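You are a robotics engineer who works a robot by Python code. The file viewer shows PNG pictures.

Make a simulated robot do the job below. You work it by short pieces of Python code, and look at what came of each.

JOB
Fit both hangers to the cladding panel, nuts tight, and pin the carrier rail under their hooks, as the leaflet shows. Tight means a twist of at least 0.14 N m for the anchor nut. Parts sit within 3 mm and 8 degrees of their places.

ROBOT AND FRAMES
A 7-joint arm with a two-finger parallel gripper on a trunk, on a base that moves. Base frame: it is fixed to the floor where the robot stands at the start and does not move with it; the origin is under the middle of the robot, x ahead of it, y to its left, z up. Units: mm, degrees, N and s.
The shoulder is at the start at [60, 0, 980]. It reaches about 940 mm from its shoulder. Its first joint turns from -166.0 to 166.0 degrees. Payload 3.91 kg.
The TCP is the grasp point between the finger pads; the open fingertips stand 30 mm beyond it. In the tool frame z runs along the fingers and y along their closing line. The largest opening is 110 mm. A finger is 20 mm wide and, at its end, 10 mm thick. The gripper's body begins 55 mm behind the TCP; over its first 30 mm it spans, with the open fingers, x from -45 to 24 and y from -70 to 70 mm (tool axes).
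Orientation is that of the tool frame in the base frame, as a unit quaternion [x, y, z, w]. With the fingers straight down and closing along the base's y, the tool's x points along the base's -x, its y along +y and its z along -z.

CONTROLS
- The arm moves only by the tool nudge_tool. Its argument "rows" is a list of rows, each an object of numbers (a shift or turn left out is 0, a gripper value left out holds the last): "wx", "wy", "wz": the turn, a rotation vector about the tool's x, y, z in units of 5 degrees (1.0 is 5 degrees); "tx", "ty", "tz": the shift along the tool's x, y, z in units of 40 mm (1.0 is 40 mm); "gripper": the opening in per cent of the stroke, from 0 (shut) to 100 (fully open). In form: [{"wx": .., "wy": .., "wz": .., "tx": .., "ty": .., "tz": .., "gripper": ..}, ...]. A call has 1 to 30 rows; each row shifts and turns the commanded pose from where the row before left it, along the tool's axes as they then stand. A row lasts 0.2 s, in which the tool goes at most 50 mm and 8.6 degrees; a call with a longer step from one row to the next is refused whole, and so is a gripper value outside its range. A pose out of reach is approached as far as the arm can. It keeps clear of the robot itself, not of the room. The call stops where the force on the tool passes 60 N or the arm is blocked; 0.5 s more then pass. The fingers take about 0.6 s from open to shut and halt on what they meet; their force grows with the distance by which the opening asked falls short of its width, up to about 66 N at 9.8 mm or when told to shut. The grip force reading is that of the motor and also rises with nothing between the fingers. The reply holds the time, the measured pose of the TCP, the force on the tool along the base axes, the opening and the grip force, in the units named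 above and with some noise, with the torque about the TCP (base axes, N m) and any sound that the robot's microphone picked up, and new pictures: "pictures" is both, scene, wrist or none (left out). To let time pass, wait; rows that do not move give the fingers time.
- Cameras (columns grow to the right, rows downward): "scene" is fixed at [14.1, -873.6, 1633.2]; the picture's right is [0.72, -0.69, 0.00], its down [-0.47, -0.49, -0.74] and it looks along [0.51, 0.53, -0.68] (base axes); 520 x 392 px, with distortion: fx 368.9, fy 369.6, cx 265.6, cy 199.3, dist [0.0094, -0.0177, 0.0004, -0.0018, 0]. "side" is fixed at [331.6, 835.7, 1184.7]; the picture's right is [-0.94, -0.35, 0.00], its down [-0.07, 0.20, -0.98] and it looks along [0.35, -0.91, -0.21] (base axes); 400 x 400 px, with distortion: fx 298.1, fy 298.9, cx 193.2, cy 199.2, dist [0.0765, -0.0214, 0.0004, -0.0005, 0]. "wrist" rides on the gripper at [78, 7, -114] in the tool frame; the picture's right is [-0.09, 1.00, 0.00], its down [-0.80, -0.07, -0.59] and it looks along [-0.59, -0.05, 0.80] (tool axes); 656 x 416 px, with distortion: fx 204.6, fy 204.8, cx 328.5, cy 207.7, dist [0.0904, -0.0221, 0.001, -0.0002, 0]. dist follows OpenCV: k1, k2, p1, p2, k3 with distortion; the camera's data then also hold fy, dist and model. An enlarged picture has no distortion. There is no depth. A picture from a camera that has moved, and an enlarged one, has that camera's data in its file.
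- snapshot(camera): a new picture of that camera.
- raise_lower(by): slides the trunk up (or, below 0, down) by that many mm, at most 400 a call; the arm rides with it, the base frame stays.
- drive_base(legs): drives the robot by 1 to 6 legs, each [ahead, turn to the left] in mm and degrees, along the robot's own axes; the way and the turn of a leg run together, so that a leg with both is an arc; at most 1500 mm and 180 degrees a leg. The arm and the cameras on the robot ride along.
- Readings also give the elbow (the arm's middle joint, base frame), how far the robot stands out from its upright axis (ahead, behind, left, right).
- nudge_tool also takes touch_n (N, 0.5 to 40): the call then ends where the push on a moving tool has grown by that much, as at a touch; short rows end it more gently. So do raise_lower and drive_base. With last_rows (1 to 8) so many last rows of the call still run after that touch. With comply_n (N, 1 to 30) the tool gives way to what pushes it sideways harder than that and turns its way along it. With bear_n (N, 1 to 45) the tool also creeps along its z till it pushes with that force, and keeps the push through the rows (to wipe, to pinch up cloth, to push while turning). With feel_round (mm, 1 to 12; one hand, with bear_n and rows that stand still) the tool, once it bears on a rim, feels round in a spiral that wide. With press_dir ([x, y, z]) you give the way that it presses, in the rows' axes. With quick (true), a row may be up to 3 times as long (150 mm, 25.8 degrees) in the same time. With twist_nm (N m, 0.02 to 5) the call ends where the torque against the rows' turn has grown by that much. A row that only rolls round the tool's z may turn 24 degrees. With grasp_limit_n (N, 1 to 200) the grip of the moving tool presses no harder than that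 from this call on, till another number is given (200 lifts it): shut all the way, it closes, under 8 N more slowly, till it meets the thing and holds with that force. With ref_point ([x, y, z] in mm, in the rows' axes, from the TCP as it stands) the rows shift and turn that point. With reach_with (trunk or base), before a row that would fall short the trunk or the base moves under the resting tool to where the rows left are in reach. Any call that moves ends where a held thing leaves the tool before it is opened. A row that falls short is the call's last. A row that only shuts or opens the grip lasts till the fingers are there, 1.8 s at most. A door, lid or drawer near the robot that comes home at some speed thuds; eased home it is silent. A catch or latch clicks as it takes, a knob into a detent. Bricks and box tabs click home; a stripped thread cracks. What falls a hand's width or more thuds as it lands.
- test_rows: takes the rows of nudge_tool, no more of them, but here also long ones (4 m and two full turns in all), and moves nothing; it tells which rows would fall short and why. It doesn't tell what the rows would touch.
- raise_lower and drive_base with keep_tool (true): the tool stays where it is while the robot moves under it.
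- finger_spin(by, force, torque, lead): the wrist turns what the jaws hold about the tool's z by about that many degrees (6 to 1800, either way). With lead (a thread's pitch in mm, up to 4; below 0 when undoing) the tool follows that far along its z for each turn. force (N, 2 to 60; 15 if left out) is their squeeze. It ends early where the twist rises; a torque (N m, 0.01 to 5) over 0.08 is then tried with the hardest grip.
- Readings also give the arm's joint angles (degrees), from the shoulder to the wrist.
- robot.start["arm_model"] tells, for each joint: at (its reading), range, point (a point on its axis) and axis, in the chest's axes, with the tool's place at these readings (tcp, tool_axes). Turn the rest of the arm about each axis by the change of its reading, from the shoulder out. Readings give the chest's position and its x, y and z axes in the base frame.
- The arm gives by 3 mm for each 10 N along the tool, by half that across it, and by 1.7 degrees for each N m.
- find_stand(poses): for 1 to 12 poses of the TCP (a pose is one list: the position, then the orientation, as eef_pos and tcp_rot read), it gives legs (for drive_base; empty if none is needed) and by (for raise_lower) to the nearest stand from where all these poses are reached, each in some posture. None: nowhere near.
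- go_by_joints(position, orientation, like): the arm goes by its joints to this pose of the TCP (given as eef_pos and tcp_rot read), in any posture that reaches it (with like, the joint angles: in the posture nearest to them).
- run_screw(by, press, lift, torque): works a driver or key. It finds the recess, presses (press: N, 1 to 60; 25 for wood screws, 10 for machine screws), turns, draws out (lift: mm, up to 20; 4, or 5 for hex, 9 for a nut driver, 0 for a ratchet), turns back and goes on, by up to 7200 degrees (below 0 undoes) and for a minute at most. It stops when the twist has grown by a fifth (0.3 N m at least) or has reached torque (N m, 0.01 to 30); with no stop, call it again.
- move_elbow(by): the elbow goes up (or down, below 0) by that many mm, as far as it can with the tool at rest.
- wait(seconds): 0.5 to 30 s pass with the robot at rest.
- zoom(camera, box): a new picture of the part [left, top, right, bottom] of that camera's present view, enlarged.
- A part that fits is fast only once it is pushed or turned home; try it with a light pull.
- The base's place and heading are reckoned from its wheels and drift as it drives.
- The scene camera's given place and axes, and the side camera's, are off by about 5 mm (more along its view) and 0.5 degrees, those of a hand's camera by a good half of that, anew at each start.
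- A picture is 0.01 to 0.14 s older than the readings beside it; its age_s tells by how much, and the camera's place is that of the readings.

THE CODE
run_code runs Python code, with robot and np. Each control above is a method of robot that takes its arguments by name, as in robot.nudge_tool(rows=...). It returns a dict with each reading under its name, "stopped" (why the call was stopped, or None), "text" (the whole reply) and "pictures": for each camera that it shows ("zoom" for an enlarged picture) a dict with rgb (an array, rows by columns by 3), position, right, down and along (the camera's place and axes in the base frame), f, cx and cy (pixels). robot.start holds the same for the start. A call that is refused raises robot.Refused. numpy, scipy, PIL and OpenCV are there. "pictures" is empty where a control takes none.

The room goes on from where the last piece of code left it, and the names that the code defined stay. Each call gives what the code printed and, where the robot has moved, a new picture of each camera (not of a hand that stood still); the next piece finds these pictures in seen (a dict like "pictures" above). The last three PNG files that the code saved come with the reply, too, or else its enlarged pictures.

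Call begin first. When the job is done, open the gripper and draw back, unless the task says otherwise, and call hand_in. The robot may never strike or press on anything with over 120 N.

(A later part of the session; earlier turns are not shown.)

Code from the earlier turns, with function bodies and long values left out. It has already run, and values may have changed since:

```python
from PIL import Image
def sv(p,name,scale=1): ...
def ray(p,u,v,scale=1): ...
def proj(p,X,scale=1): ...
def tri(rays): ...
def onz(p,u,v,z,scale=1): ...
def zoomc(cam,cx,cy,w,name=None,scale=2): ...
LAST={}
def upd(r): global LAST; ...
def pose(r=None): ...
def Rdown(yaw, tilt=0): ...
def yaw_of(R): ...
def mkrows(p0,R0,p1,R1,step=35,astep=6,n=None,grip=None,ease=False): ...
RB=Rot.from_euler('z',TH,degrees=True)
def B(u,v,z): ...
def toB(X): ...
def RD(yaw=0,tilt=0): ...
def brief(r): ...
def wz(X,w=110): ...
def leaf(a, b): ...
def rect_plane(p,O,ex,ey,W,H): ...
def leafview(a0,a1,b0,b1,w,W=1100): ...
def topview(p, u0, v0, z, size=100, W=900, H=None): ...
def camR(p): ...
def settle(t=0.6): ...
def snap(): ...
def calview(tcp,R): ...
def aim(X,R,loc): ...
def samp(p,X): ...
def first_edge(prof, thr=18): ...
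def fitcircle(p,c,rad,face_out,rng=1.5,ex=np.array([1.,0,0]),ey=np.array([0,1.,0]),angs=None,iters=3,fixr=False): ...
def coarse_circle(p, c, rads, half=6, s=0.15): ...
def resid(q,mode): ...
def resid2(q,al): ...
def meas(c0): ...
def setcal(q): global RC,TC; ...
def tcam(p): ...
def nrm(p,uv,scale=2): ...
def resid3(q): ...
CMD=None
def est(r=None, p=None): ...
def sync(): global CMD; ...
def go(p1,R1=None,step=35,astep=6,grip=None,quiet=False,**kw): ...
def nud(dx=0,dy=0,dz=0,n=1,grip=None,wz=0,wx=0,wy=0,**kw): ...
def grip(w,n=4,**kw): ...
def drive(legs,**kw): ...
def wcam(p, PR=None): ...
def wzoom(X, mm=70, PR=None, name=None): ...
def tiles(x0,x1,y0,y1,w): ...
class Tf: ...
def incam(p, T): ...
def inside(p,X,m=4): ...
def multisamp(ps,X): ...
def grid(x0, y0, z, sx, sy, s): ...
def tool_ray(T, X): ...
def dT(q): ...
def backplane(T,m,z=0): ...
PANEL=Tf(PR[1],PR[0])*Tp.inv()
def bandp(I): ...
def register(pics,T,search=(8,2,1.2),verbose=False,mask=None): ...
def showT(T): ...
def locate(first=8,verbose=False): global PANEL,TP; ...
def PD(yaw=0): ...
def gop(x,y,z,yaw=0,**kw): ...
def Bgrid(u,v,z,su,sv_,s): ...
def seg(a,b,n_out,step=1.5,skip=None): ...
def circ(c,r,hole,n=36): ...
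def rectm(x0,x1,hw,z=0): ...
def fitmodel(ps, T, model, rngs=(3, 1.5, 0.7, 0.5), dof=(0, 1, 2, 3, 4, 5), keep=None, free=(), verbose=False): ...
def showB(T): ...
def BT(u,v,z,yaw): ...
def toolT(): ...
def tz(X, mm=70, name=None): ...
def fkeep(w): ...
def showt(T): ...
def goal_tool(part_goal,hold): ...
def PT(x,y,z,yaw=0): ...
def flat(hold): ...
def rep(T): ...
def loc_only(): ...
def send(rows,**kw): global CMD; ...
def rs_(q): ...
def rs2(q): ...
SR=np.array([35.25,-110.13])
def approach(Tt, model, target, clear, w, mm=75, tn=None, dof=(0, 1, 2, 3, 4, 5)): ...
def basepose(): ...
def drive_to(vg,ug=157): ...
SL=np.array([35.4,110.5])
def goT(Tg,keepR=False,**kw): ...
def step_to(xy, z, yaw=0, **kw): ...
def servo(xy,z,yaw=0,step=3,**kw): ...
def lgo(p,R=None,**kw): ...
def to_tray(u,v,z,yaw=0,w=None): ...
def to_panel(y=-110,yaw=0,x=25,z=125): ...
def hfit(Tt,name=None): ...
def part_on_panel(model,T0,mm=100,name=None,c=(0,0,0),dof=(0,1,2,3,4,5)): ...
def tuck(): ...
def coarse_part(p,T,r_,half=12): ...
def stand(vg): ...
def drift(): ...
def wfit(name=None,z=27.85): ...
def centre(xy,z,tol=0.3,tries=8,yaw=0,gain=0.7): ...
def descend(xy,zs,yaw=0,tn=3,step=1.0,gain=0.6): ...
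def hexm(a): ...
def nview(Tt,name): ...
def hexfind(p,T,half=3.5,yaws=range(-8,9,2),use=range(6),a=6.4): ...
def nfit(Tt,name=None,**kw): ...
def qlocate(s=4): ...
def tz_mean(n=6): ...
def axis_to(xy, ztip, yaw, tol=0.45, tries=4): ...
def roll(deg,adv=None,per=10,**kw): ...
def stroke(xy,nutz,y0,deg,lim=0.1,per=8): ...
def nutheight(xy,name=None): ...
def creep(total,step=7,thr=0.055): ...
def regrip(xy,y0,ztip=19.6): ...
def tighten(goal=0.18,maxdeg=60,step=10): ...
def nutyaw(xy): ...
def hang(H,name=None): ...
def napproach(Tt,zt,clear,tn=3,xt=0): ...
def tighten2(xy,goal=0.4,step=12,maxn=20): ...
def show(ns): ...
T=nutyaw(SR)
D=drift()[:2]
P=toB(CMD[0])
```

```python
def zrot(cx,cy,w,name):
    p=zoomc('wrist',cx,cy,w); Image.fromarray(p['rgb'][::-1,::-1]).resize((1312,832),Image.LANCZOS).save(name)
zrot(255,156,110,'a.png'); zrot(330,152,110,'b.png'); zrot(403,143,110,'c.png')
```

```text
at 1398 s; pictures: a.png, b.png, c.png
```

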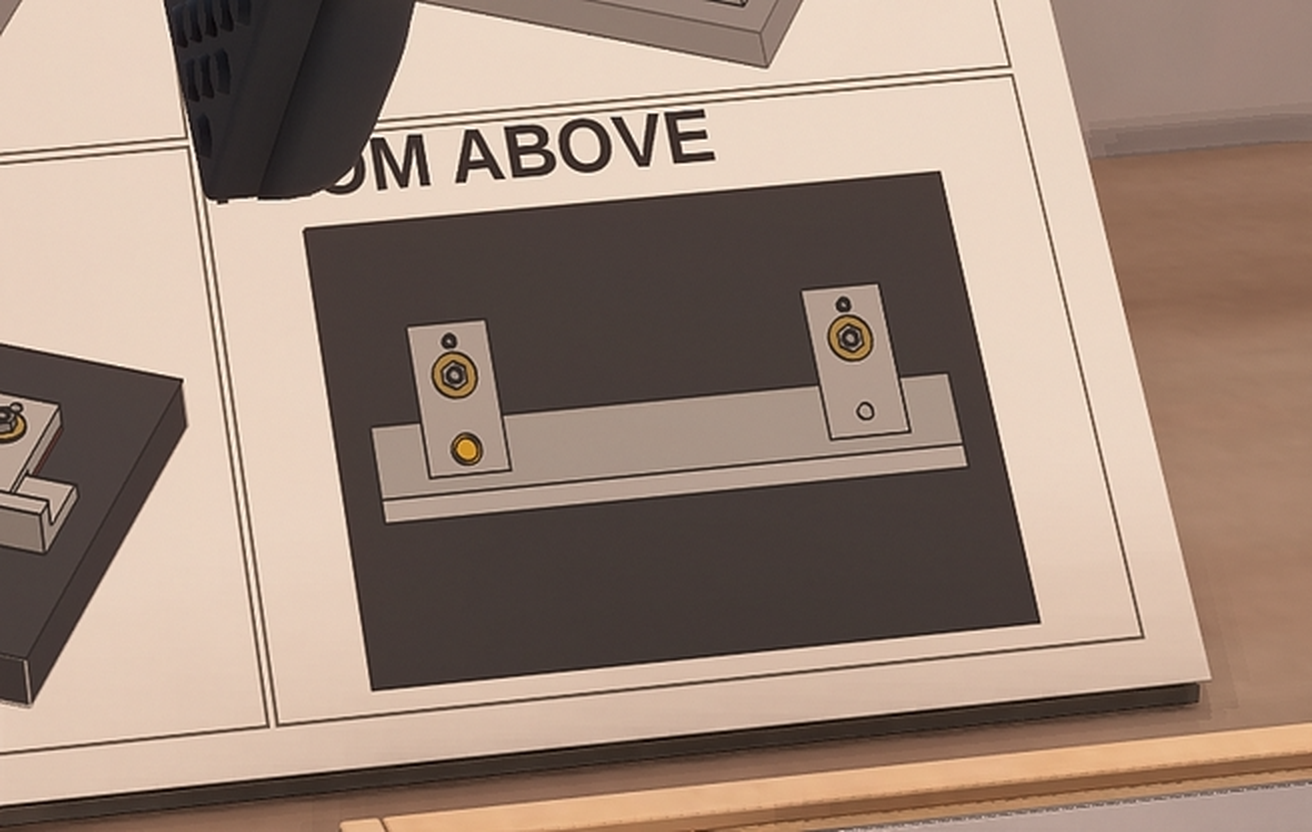

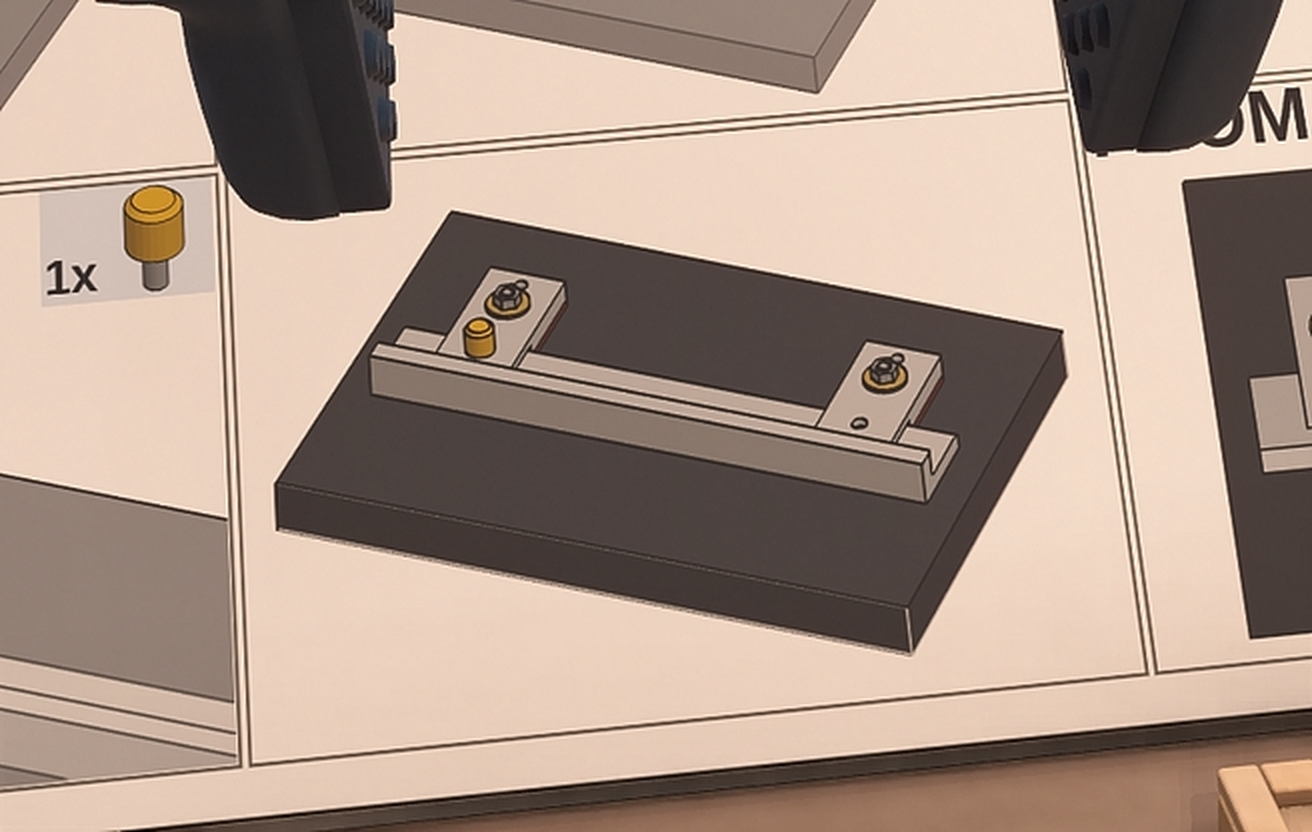

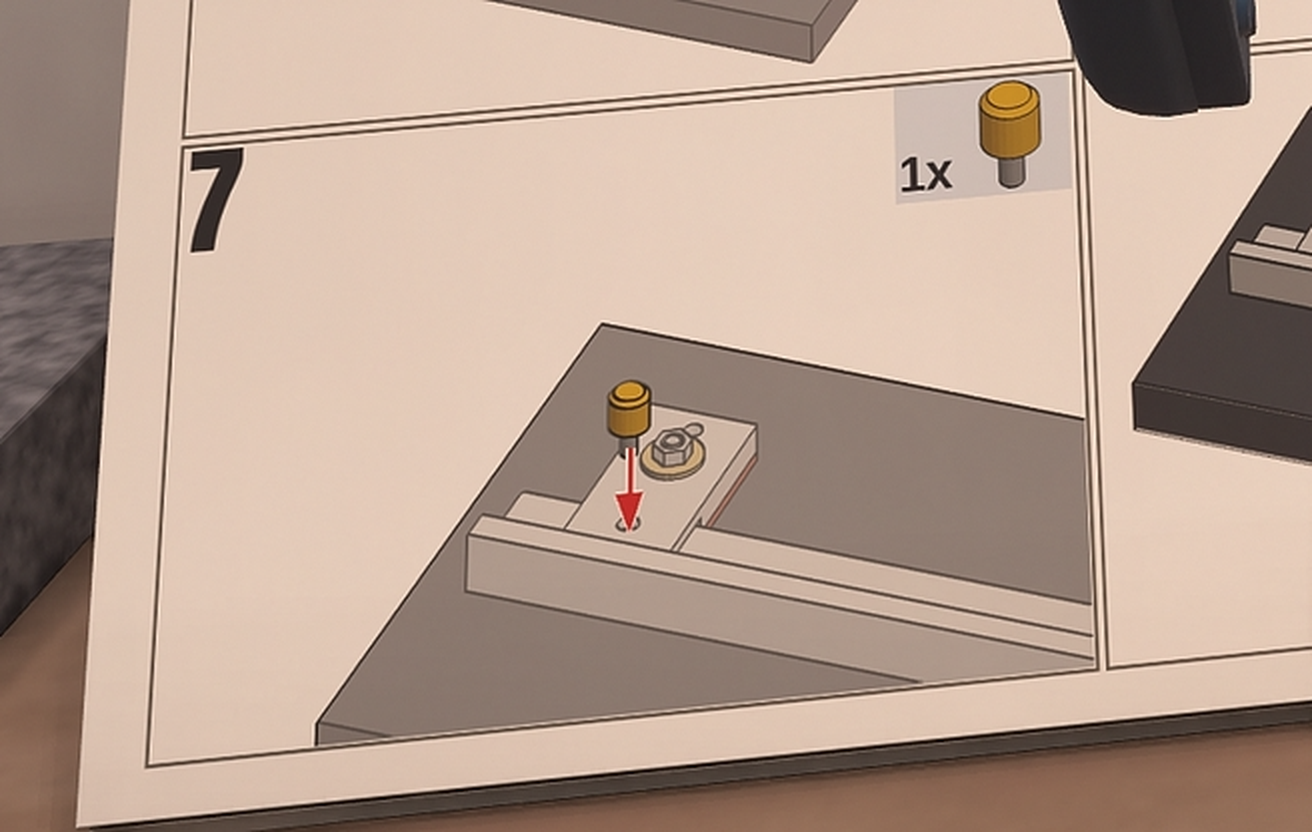

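```python
lgo(B(590,-200,990),RD(-45,0)); lgo(B(620,-330,985),RD(-90)); lgo(B(706,-334,930),RD(-90)); settle(0.6); brief(LAST); print(LAST['joint angles'])
PR1=est(); ps1=[wcam(p,PR1) for p in tiles(170,500,0,240,165)]
I,m=multisamp(ps1,Bgrid(725,-350,819,130,400,0.3)); Image.fromarray(I.astype(np.uint8)).save('a.png')
sv(snap(),'b.png',2)
```

```text
t 1404.0 uvz [ 706.37 -335.7   929.8 ] yaw -89.8 z [-0.005, -0.004, -1.0] F [-0.17 -0.03 -0.25] T [0.01 0.03 0.01] w 44.8 gf 0.1 | stop: None
[28.0, 54.2, -20.4, 61.4, 17.5, 67.2, 42.7]
at 1404 s; pictures: scene, wrist, side, a.png, b.png
```

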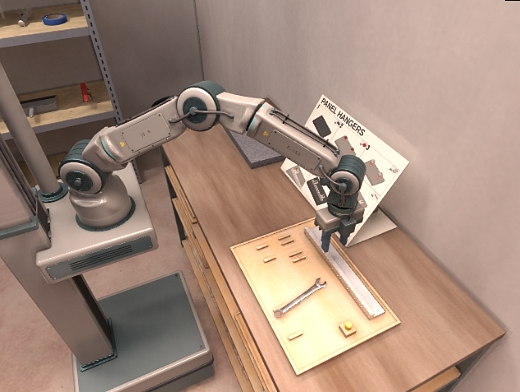

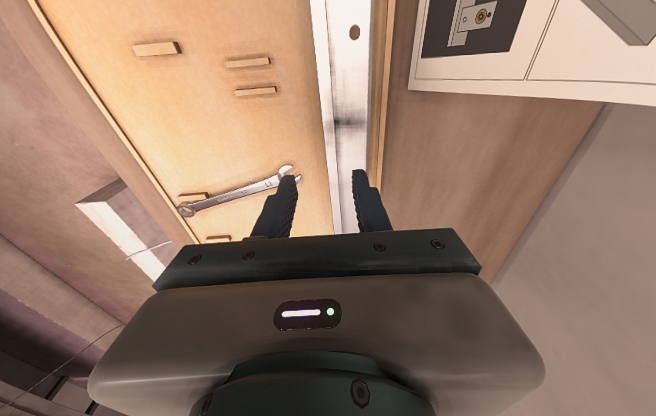

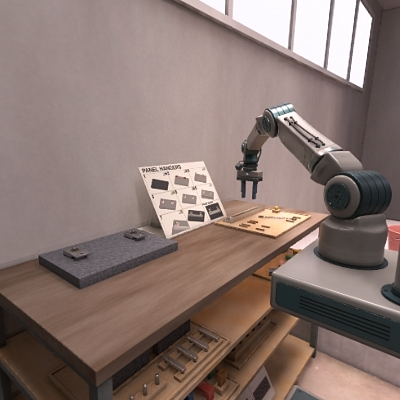

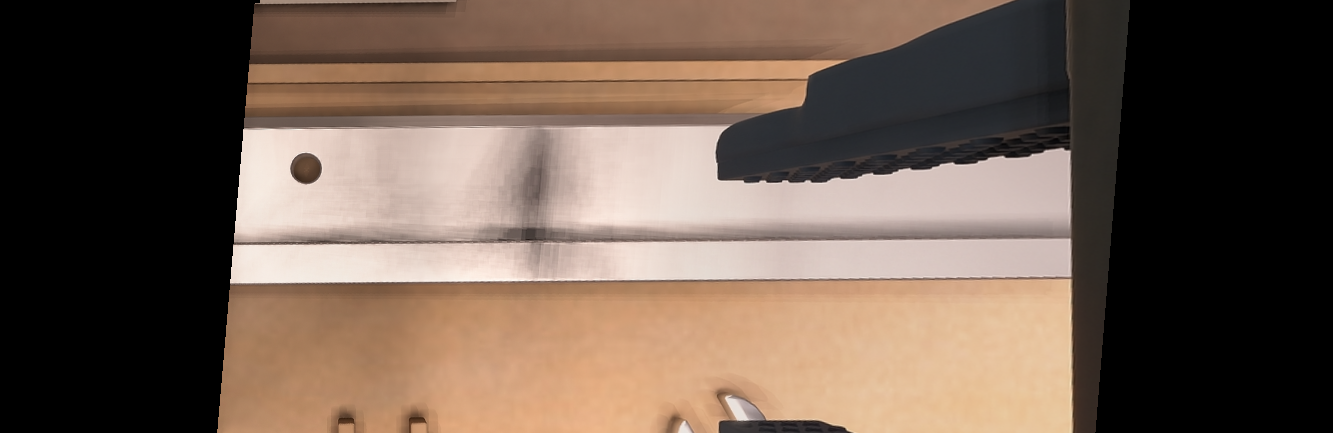

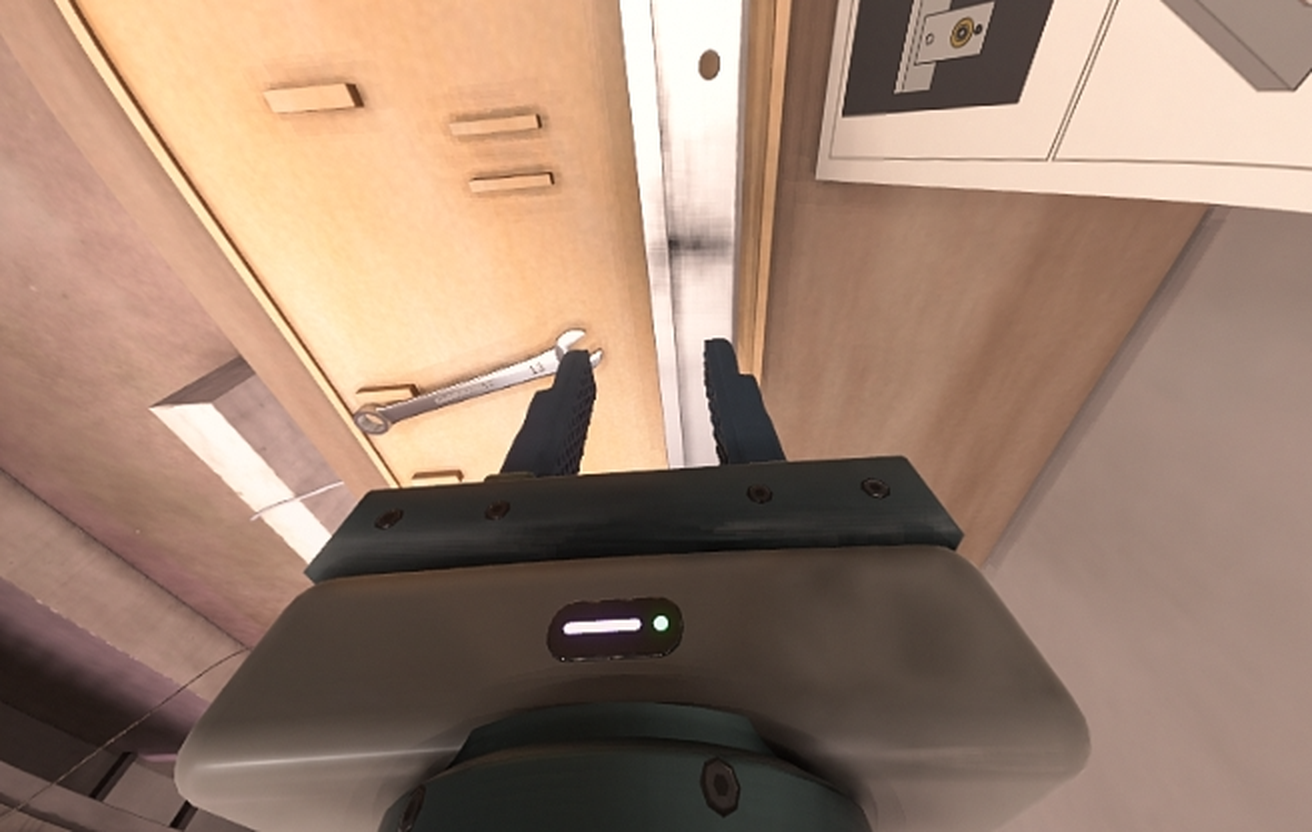

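```python
lgo(B(706,-190,900),RD(-90)); settle(0.6); brief(LAST)
PR2=est(); p2=wzoom(B(725,-195,820),80,PR2,'a.png')
ps2=[wcam(p,PR2) for p in tiles(250,450,60,240,110)]
I,m=multisamp(ps2,Bgrid(725,-230,819,90,130,0.1)); Image.fromarray(I.astype(np.uint8)).save('b.png')
sv(snap(),'c.png',2)
```

```text
t 1406.0 uvz [ 704.72 -190.07  900.5 ] yaw -90.2 z [0.004, 0.002, -1.0] F [-0.15 -0.25  0.31] T [-0.02  0.06 -0.01] w 44.8 gf 0.0 | stop: None
at 1406 s; pictures: scene, wrist, side, a.png, b.png, c.png
```

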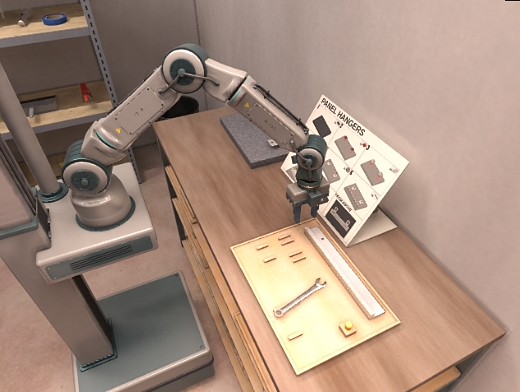

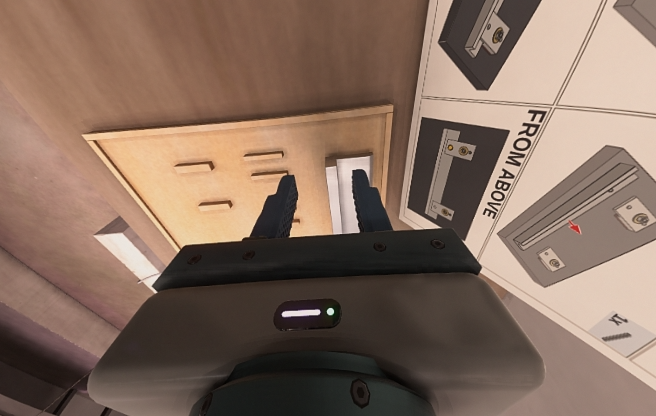

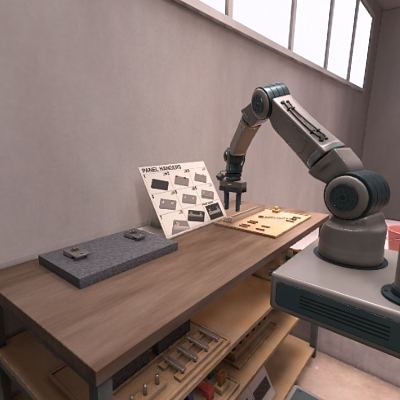

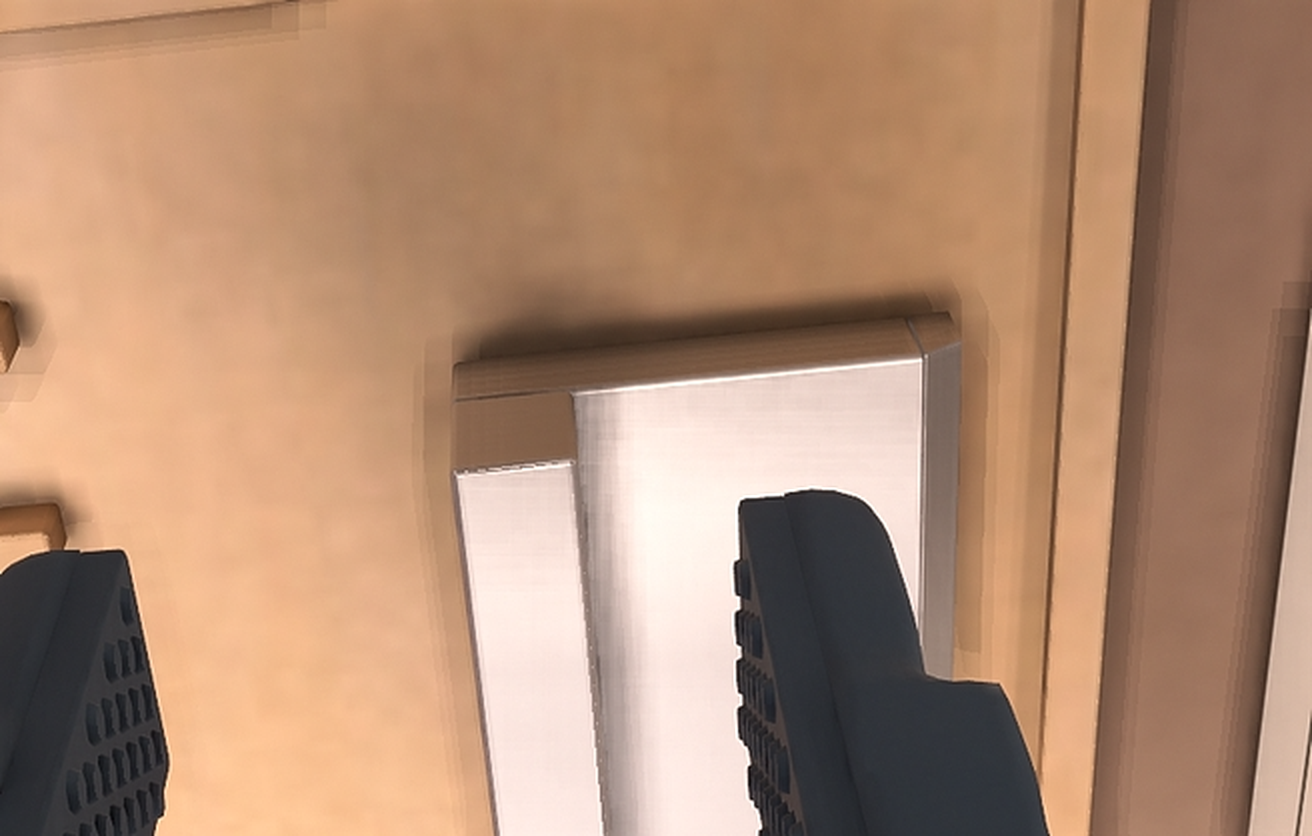

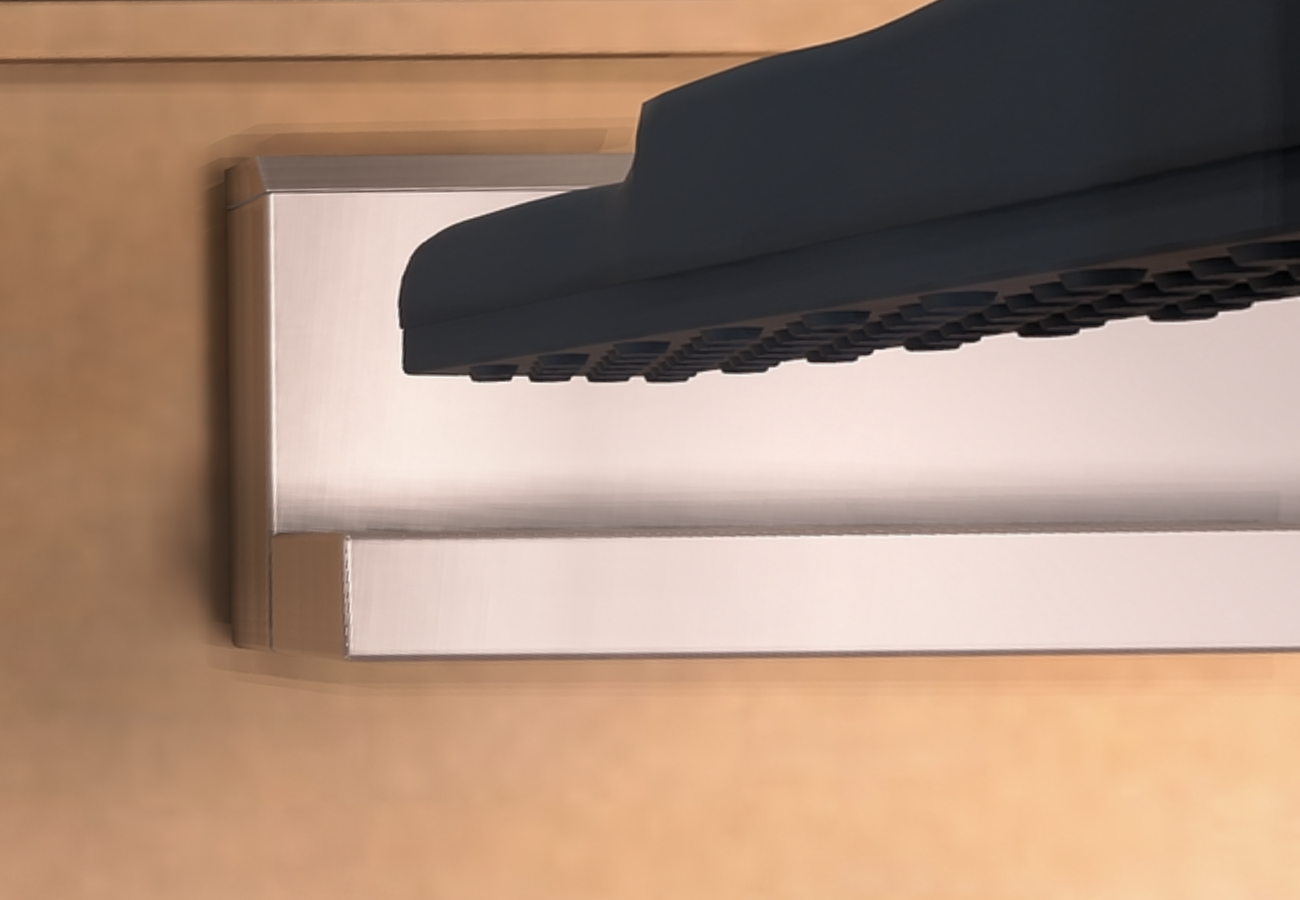

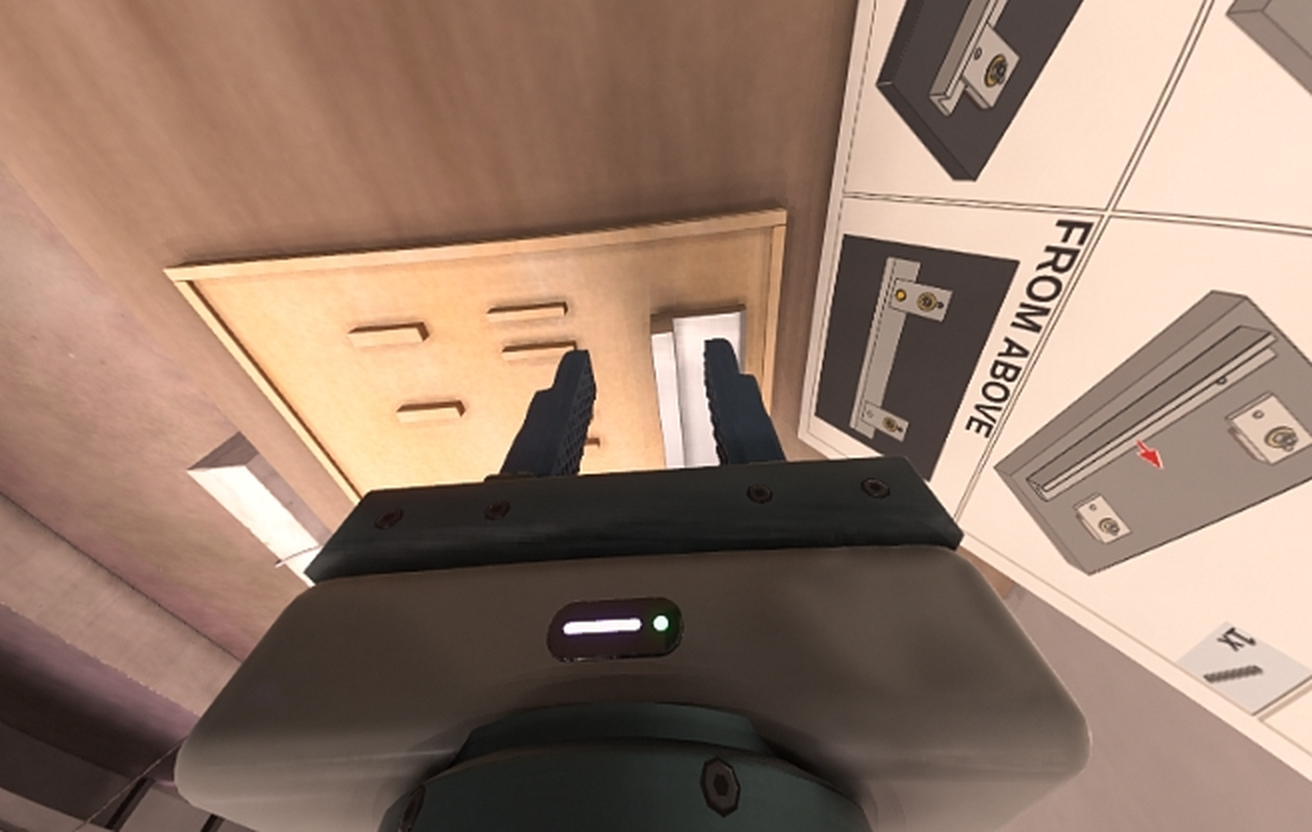

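```python
a=toB(onz(p2,456,363,809,2)); b=toB(onz(p2,947,312,809,2)); print(a,b,np.linalg.norm(a-b))
vend=(a[1]+b[1])/2
def onv(p,x,y,v,s=2):
    o,d=ray(p,x,y,s); o=toB(o); d=RB.inv().apply(d); return o+d*(v-o[1])/d[1]
for n,xy in dict(fl=(455,401),fi=(572,393),ch0=(922,357),ch1=(959,343),w0=(455,473),w1=(575,461)).items(): print(n,onv(p2,*xy,vend)-a)
c=coarse_circle(ps1[0],B(739,-242,819),[4.5]) if False else None
best=max(ps1,key=lambda p:inside(p,B(739,-242,819)[None],30)[0]); c=coarse_circle(best,B(739,-242,819),[4.5]); print(toB(c)); c,rad,e=fitcircle(best,c,4.5,True); print(toB(c),rad,e)
```

```text
[ 705.12 -192.34  809.  ] [ 754.72 -191.58  809.  ] 49.61269405036558
fl [ 0.05  0.38 10.52]
fi [11.5   0.38 11.08]
ch0 [45.53  0.38  9.85]
ch1 [49.55  0.38  7.22]
w0 [ 0.23  0.38 26.98]
w1 [11.26  0.38 26.63]
[ 739.57 -241.81  819.  ]
[ 739.38 -241.89  819.  ] 4.711319235430815 0.027284818095581365
at 1406 s; pictures: none, as the robot has not moved
```

```python
def RAILM(y0=-20,y1=100,hole=True):
    m=[seg((-33.8,y0,26),(-33.8,y1,26),(-1,0,0),step=2),seg((-22.2,y0,26),(-22.2,y1,26),(1,0,0),step=2),seg((12,y0,10),(12,y1,10),(1,0,0),step=2)]
    if hole: m.append(circ((0,110,10),4.7,True))
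    return m
RW=BT(739.4+0.65,-351.9,809,0.34)
lgo(B(712,-330,900),RD(-89.66),grip=32/1.1); settle(0.6)
def railfit(Tt,model,dof=(2,3,4),rngs=(3,1.5,0.8,0.6),ys=(20,65,105),w=None,free=()):
    ps=[tz(Tt([-10,y,12]),70) for y in ys]
    T,i=fitmodel(ps,Tt,model,keep=fkeep(w or LAST['grip_width']),dof=dof,rngs=rngs,free=free); return T,i,ps
Tt=toolT().inv()*RW; Tt,i,ps=railfit(Tt,RAILM(-10,104)); print(showt(Tt),i)
RW=toolT()*Tt; print(toB(RW.t),(RB.inv()*RW.R).as_euler('ZYX',degrees=True))
def rview(Tt,ps,name,z=10,y=60,sy=130):
    G=grid(-9,y,z,70,sy,0.1); I=multisamp(ps,Tt(G.reshape(-1,3)).reshape(G.shape))[0].astype(np.uint8).copy(); Image.fromarray(I).save(name)
rview(Tt,ps,'a.png')
```

```text
xyz [-19.66  26.99  91.02] ypr [90.04 -0.02  0.2 ] {'n': 290, 'med': 0.36502129825635876, 'off': array([0., 0., 0., 0.]), 'grp': [-0.5, -0.4, -0.01, -0.04]}
[ 740.53 -352.31  809.  ] [0.44 0.   0.  ]
at 1408 s; pictures: scene, wrist, side, a.png
```

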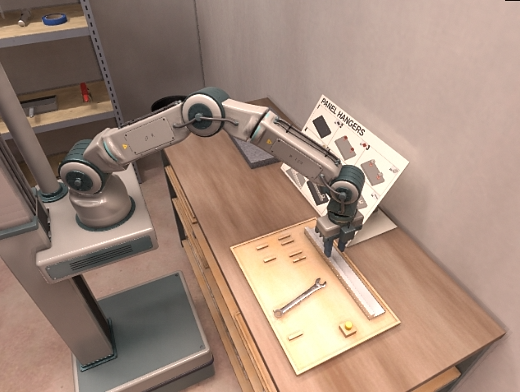

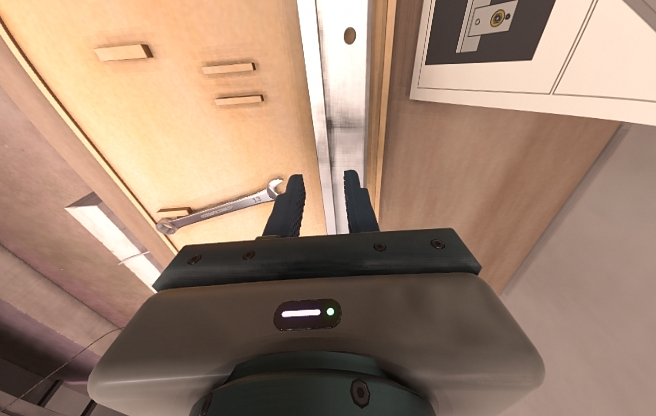

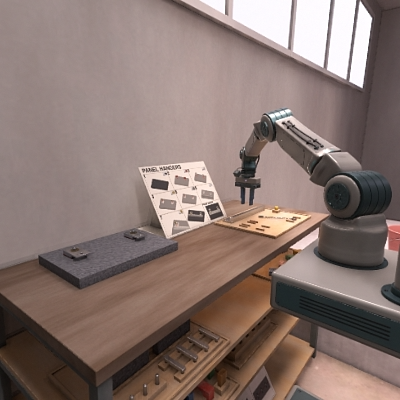

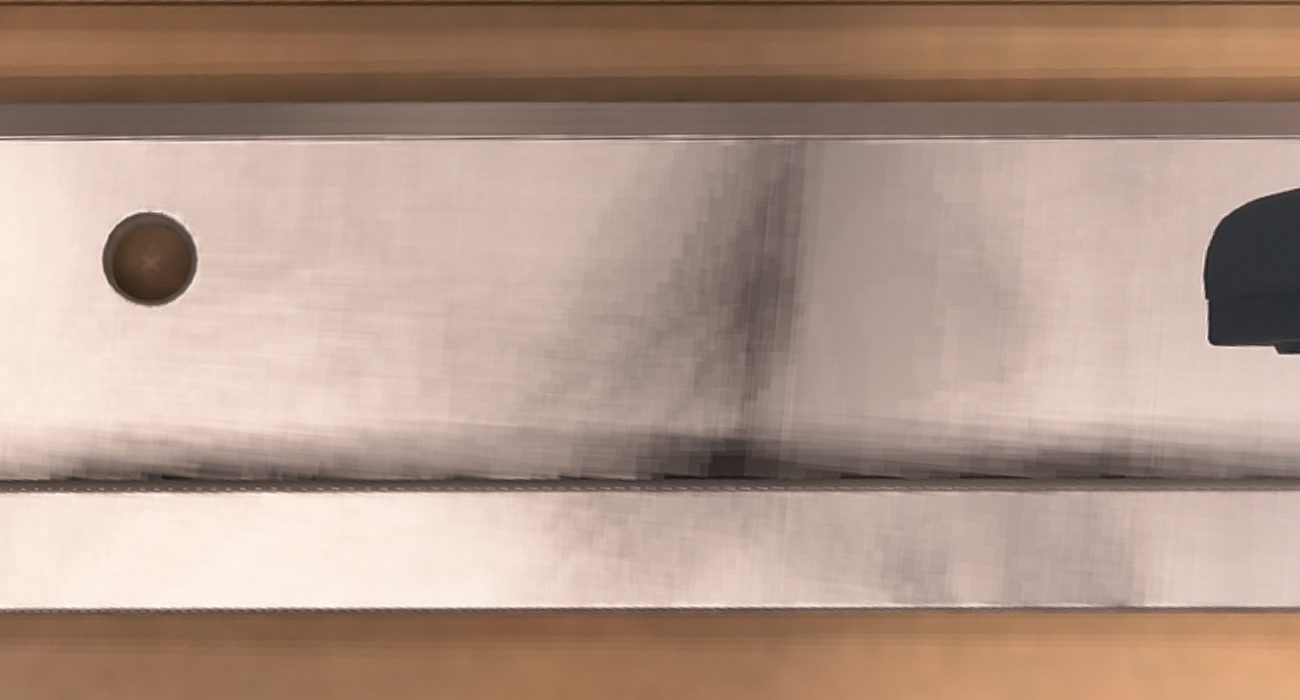

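```python
def RAILM(y0=-20,y1=100,hole=True):
    m=[seg((-33.35,y0,26),(-33.35,y1,26),(-1,0,0),step=2),seg((-22.62,y0,26),(-22.62,y1,26),(1,0,0),step=2),seg((12,y0,10),(12,y1,10),(1,0,0),step=2)]
    if hole: m.append(circ((0,110,10),4.7,True))
    return m
def rail_goal(RW,y,zt):
    Rg=RW.R*Rdown(-90); Rg=Rdown(yaw_of(Rg))
    return RW([-28+0.2,y,zt]),Rg
for zt,y in((62,-2),(48,0)):
    go(*rail_goal(RW,y,zt),step=8,quiet=True); settle(0.6)
    Tt=toolT().inv()*RW; Tt,i,ps=railfit(Tt,RAILM(-10,90,False),dof=(2,3),ys=(20,65)); print(showt(Tt),i); RW=toolT()*Tt
    T2,i,_=railfit(Tt,RAILM(-10,90,False),dof=(2,3,5),ys=(20,65),rngs=(1,0.6)); print('  with z',showt(T2),i)
brief(LAST); tz([0,0,25],70,'a.png')
```

```text
xyz [ 2.   27.79 62.  ] ypr [90.18  0.    0.  ] {'n': 183, 'med': 0.048330078412540445, 'off': array([0., 0., 0.]), 'grp': [-0.0, -0.04, 0.09]}
  with z xyz [ 2.   27.76 61.54] ypr [90.13  0.    0.  ] {'n': 183, 'med': 0.04501781882207112, 'off': array([0., 0., 0.]), 'grp': [-0.05, -0.05, 0.01]}
xyz [-0.   27.16 48.  ] ypr [90.12  0.    0.  ] {'n': 184, 'med': 0.058595200245892265, 'off': array([0., 0., 0.]), 'grp': [-0.1, -0.01, -0.04]}
  with z xyz [-0.   27.19 48.45] ypr [90.14  0.    0.  ] {'n': 184, 'med': 0.0467474894164468, 'off': array([0., 0., 0.]), 'grp': [-0.03, -0.05, 0.01]}
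t 1411.5 uvz [ 712.82 -351.26  857.6 ] yaw -89.6 z [-0.001, -0.004, -1.0] F [-0.04 -0.18  0.01] T [-0.03  0.03  0.02] w 31.9 gf 0.0 | stop: None
at 1411 s; pictures: scene, wrist, side, a.png
```

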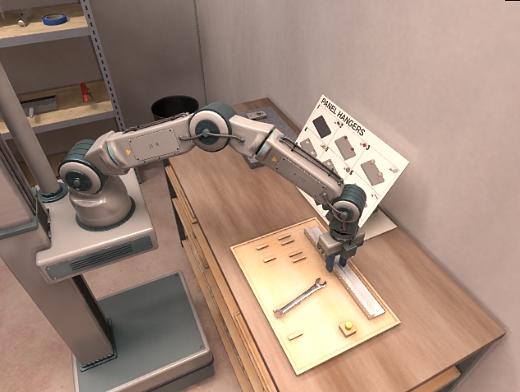

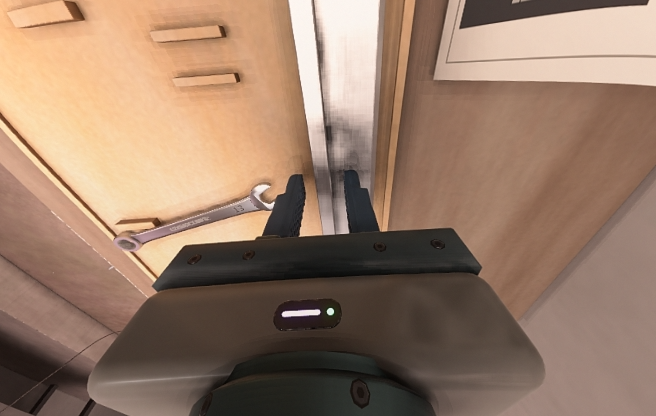

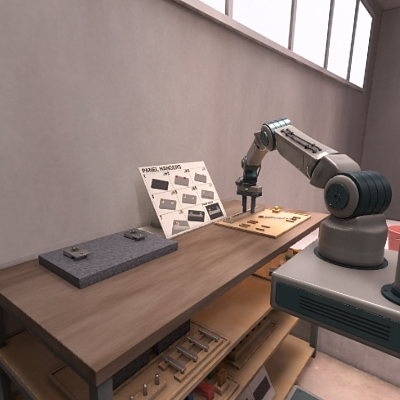

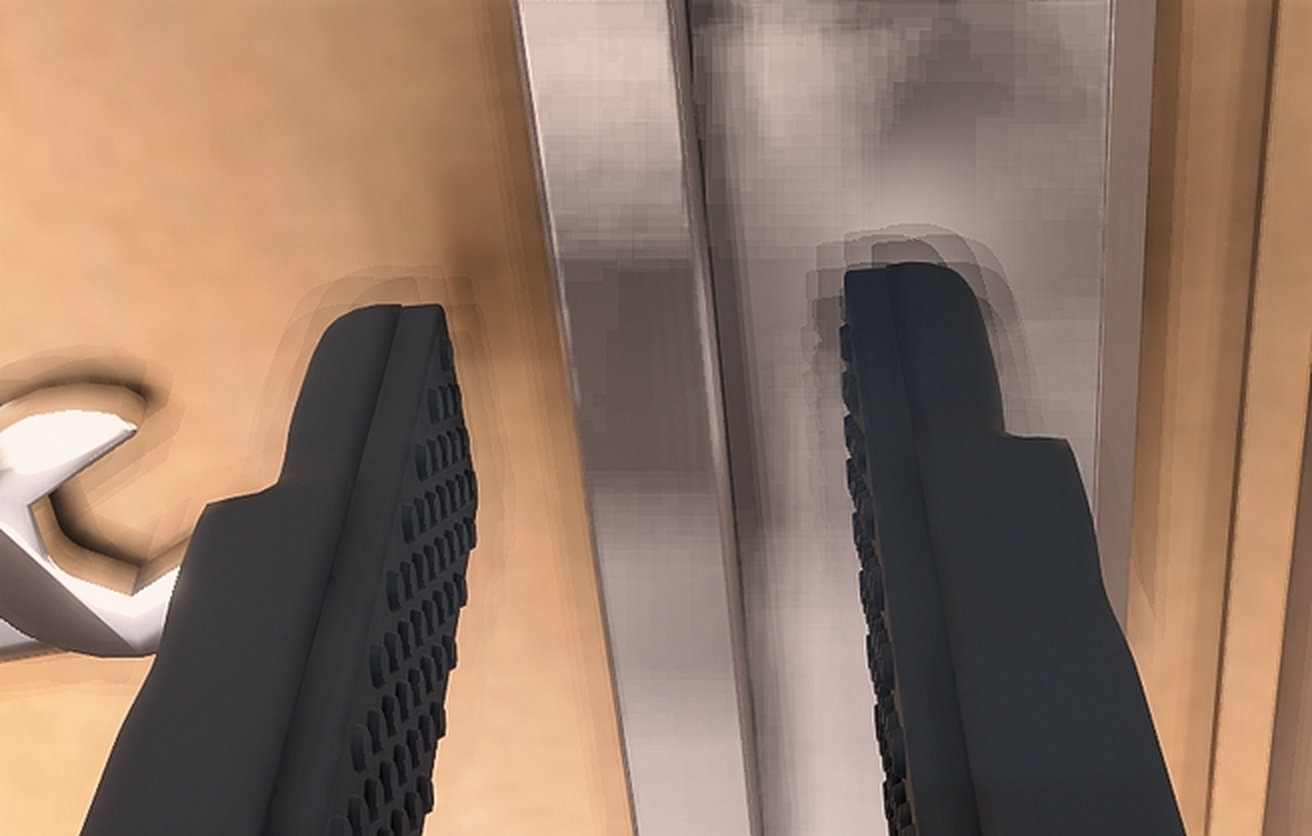

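```python
r=go(*rail_goal(RW,0,41.8),step=2,touch_n=4); print(r['stopped'])
grip(18,n=4,grasp_limit_n=20); r=grip(0,n=7); brief(r); r=grip(0,n=4,grasp_limit_n=60); brief(r)
P,R=CMD; go(P+[0,0,14],step=3,quiet=True); settle(1.0); brief(LAST)
Tt=toolT().inv()*Tf(RW.R,RW.t+[0,0,14]); Tt,i,ps=railfit(Tt,RAILM(14,90,False),dof=(0,2,3,5),ys=(30,65),rngs=(2,1,0.6)); print(showt(Tt),i)
```

```text
t 1412.8 uvz [ 712.   -348.47  850.6 ] yaw -89.1 z [-0.002, -0.003, -1.0] F [-0.19  0.25 -0.1 ] T [-0.01 -0.01  0.02] w 31.9 gf 0.2 | stop: None
None
t 1417.0 uvz [ 711.68 -348.79  850.6 ] yaw -89.3 z [-0.001, -0.002, -1.0] F [0.07 0.05 0.25] T [ 0.   -0.04 -0.04] w 11.8 gf 20.4 | stop: None
t 1417.9 uvz [ 711.68 -348.79  850.6 ] yaw -89.3 z [-0.001, -0.002, -1.0] F [-0.46  0.19  0.31] T [ 0.03 -0.03  0.01] w 11.5 gf 66.2 | stop: None
t 1420.2 uvz [ 713.01 -351.51  865.6 ] yaw -89.3 z [-0.004, -0.002, -1.0] F [-0.18  0.15 -6.19] T [ 0.01  0.09 -0.01] w 11.5 gf 66.0 | stop: None
xyz [-0.   27.8  42.66] ypr [89.91  0.    0.4 ] {'n': 164, 'med': 0.03977184783729726, 'off': array([0., 0., 0.]), 'grp': [-0.03, -0.05, 0.02]}
at 1420 s; pictures: scene, wrist, side, 3693_zoom.png, 3694_zoom.png
```

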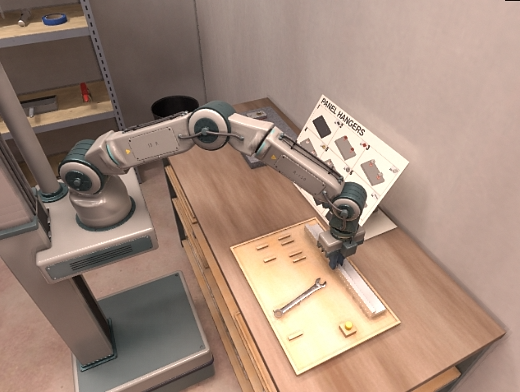

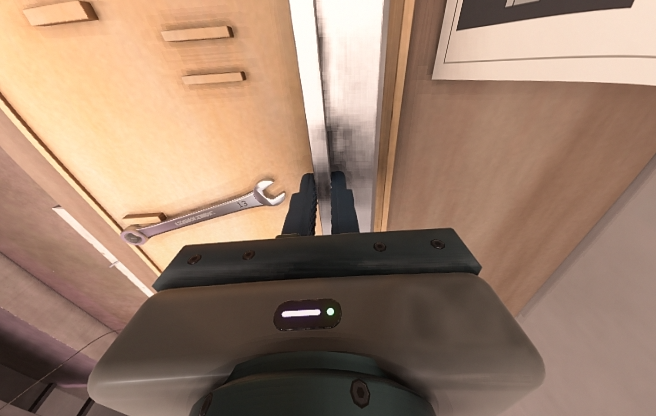

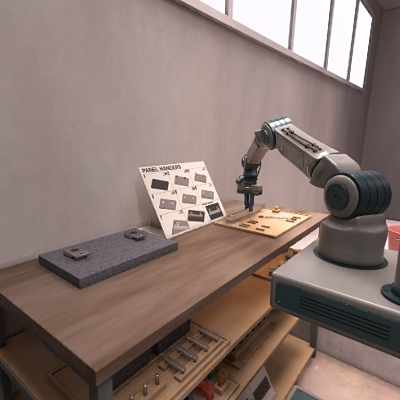

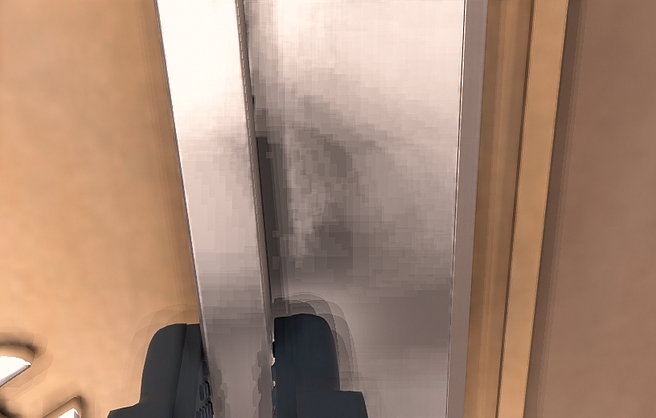

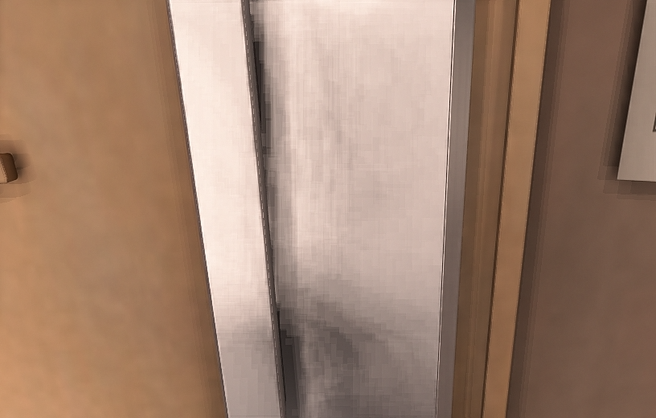

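```python
HOLD=Tt
P=toB(CMD[0])
lgo(B(P[0]-5,P[1],900),step=12); lgo(B(640,-300,935),RD(-90),step=22); brief(LAST)
lgo(B(640,30,935),RD(-90),step=25); brief(LAST); assert LAST['grip_width']>10
g=toB(PANEL([-72,0,0])); print(g)
lgo(B(650,g[1],935),RD(-90),step=25); brief(LAST)
lgo(PANEL([-75,0,95]),PANEL.R*PD(-90),step=18); settle(0.6); brief(LAST); print(LAST['joint angles'])
T=locate(14)
Tt,i,ps=railfit(HOLD,RAILM(14,90,False),dof=(0,2,3,5),ys=(30,65),rngs=(2,1,0.6)); print(showt(Tt),i)
sv(snap(),'a.png',2)
```

```text
t 1422.8 uvz [ 640.59 -301.09  934.7 ] yaw -89.7 z [0.001, 0.004, -1.0] F [-0.06  0.82 -6.  ] T [0.02 0.1  0.02] w 11.5 gf 65.5 | stop: None
t 1426.1 uvz [641.65  31.55 934.2 ] yaw -90.0 z [0.004, -0.001, -1.0] F [ 0.54 -0.66 -5.5 ] T [0.02 0.09 0.01] w 11.5 gf 66.2 | stop: None
[740.6  352.03 830.45]
t 1429.1 uvz [650.47 350.96 933.9 ] yaw -90.0 z [-0.002, -0.003, -1.0] F [ 0.38 -0.19 -5.  ] T [0.01 0.1  0.02] w 11.5 gf 65.7 | stop: None
t 1431.1 uvz [736.33 350.75 927.3 ] yaw -91.1 z [-0.002, 0.001, -1.0] F [-0.13 -0.17 -5.92] T [0.04 0.08 0.02] w 11.5 gf 65.8 | stop: None
[-36.1, 47.0, -16.0, 75.2, 13.6, 59.7, 109.3]
tool in panel: pos [-75.23  -2.02  97.2 ] yaw -90.00 z-axis [-1.86 -1.86] mrad n 178 e 0.011 | corr [ 0.62 -1.14  0.23]
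xyz [ 0.01 28.23 44.79] ypr [90.38 -0.01  1.07] {'n': 165, 'med': 0.1932789592442994, 'off': array([0., 0., 0.]), 'grp': [-0.18, -0.26, 0.06]}
at 1432 s; pictures: scene, wrist, side, a.png
```

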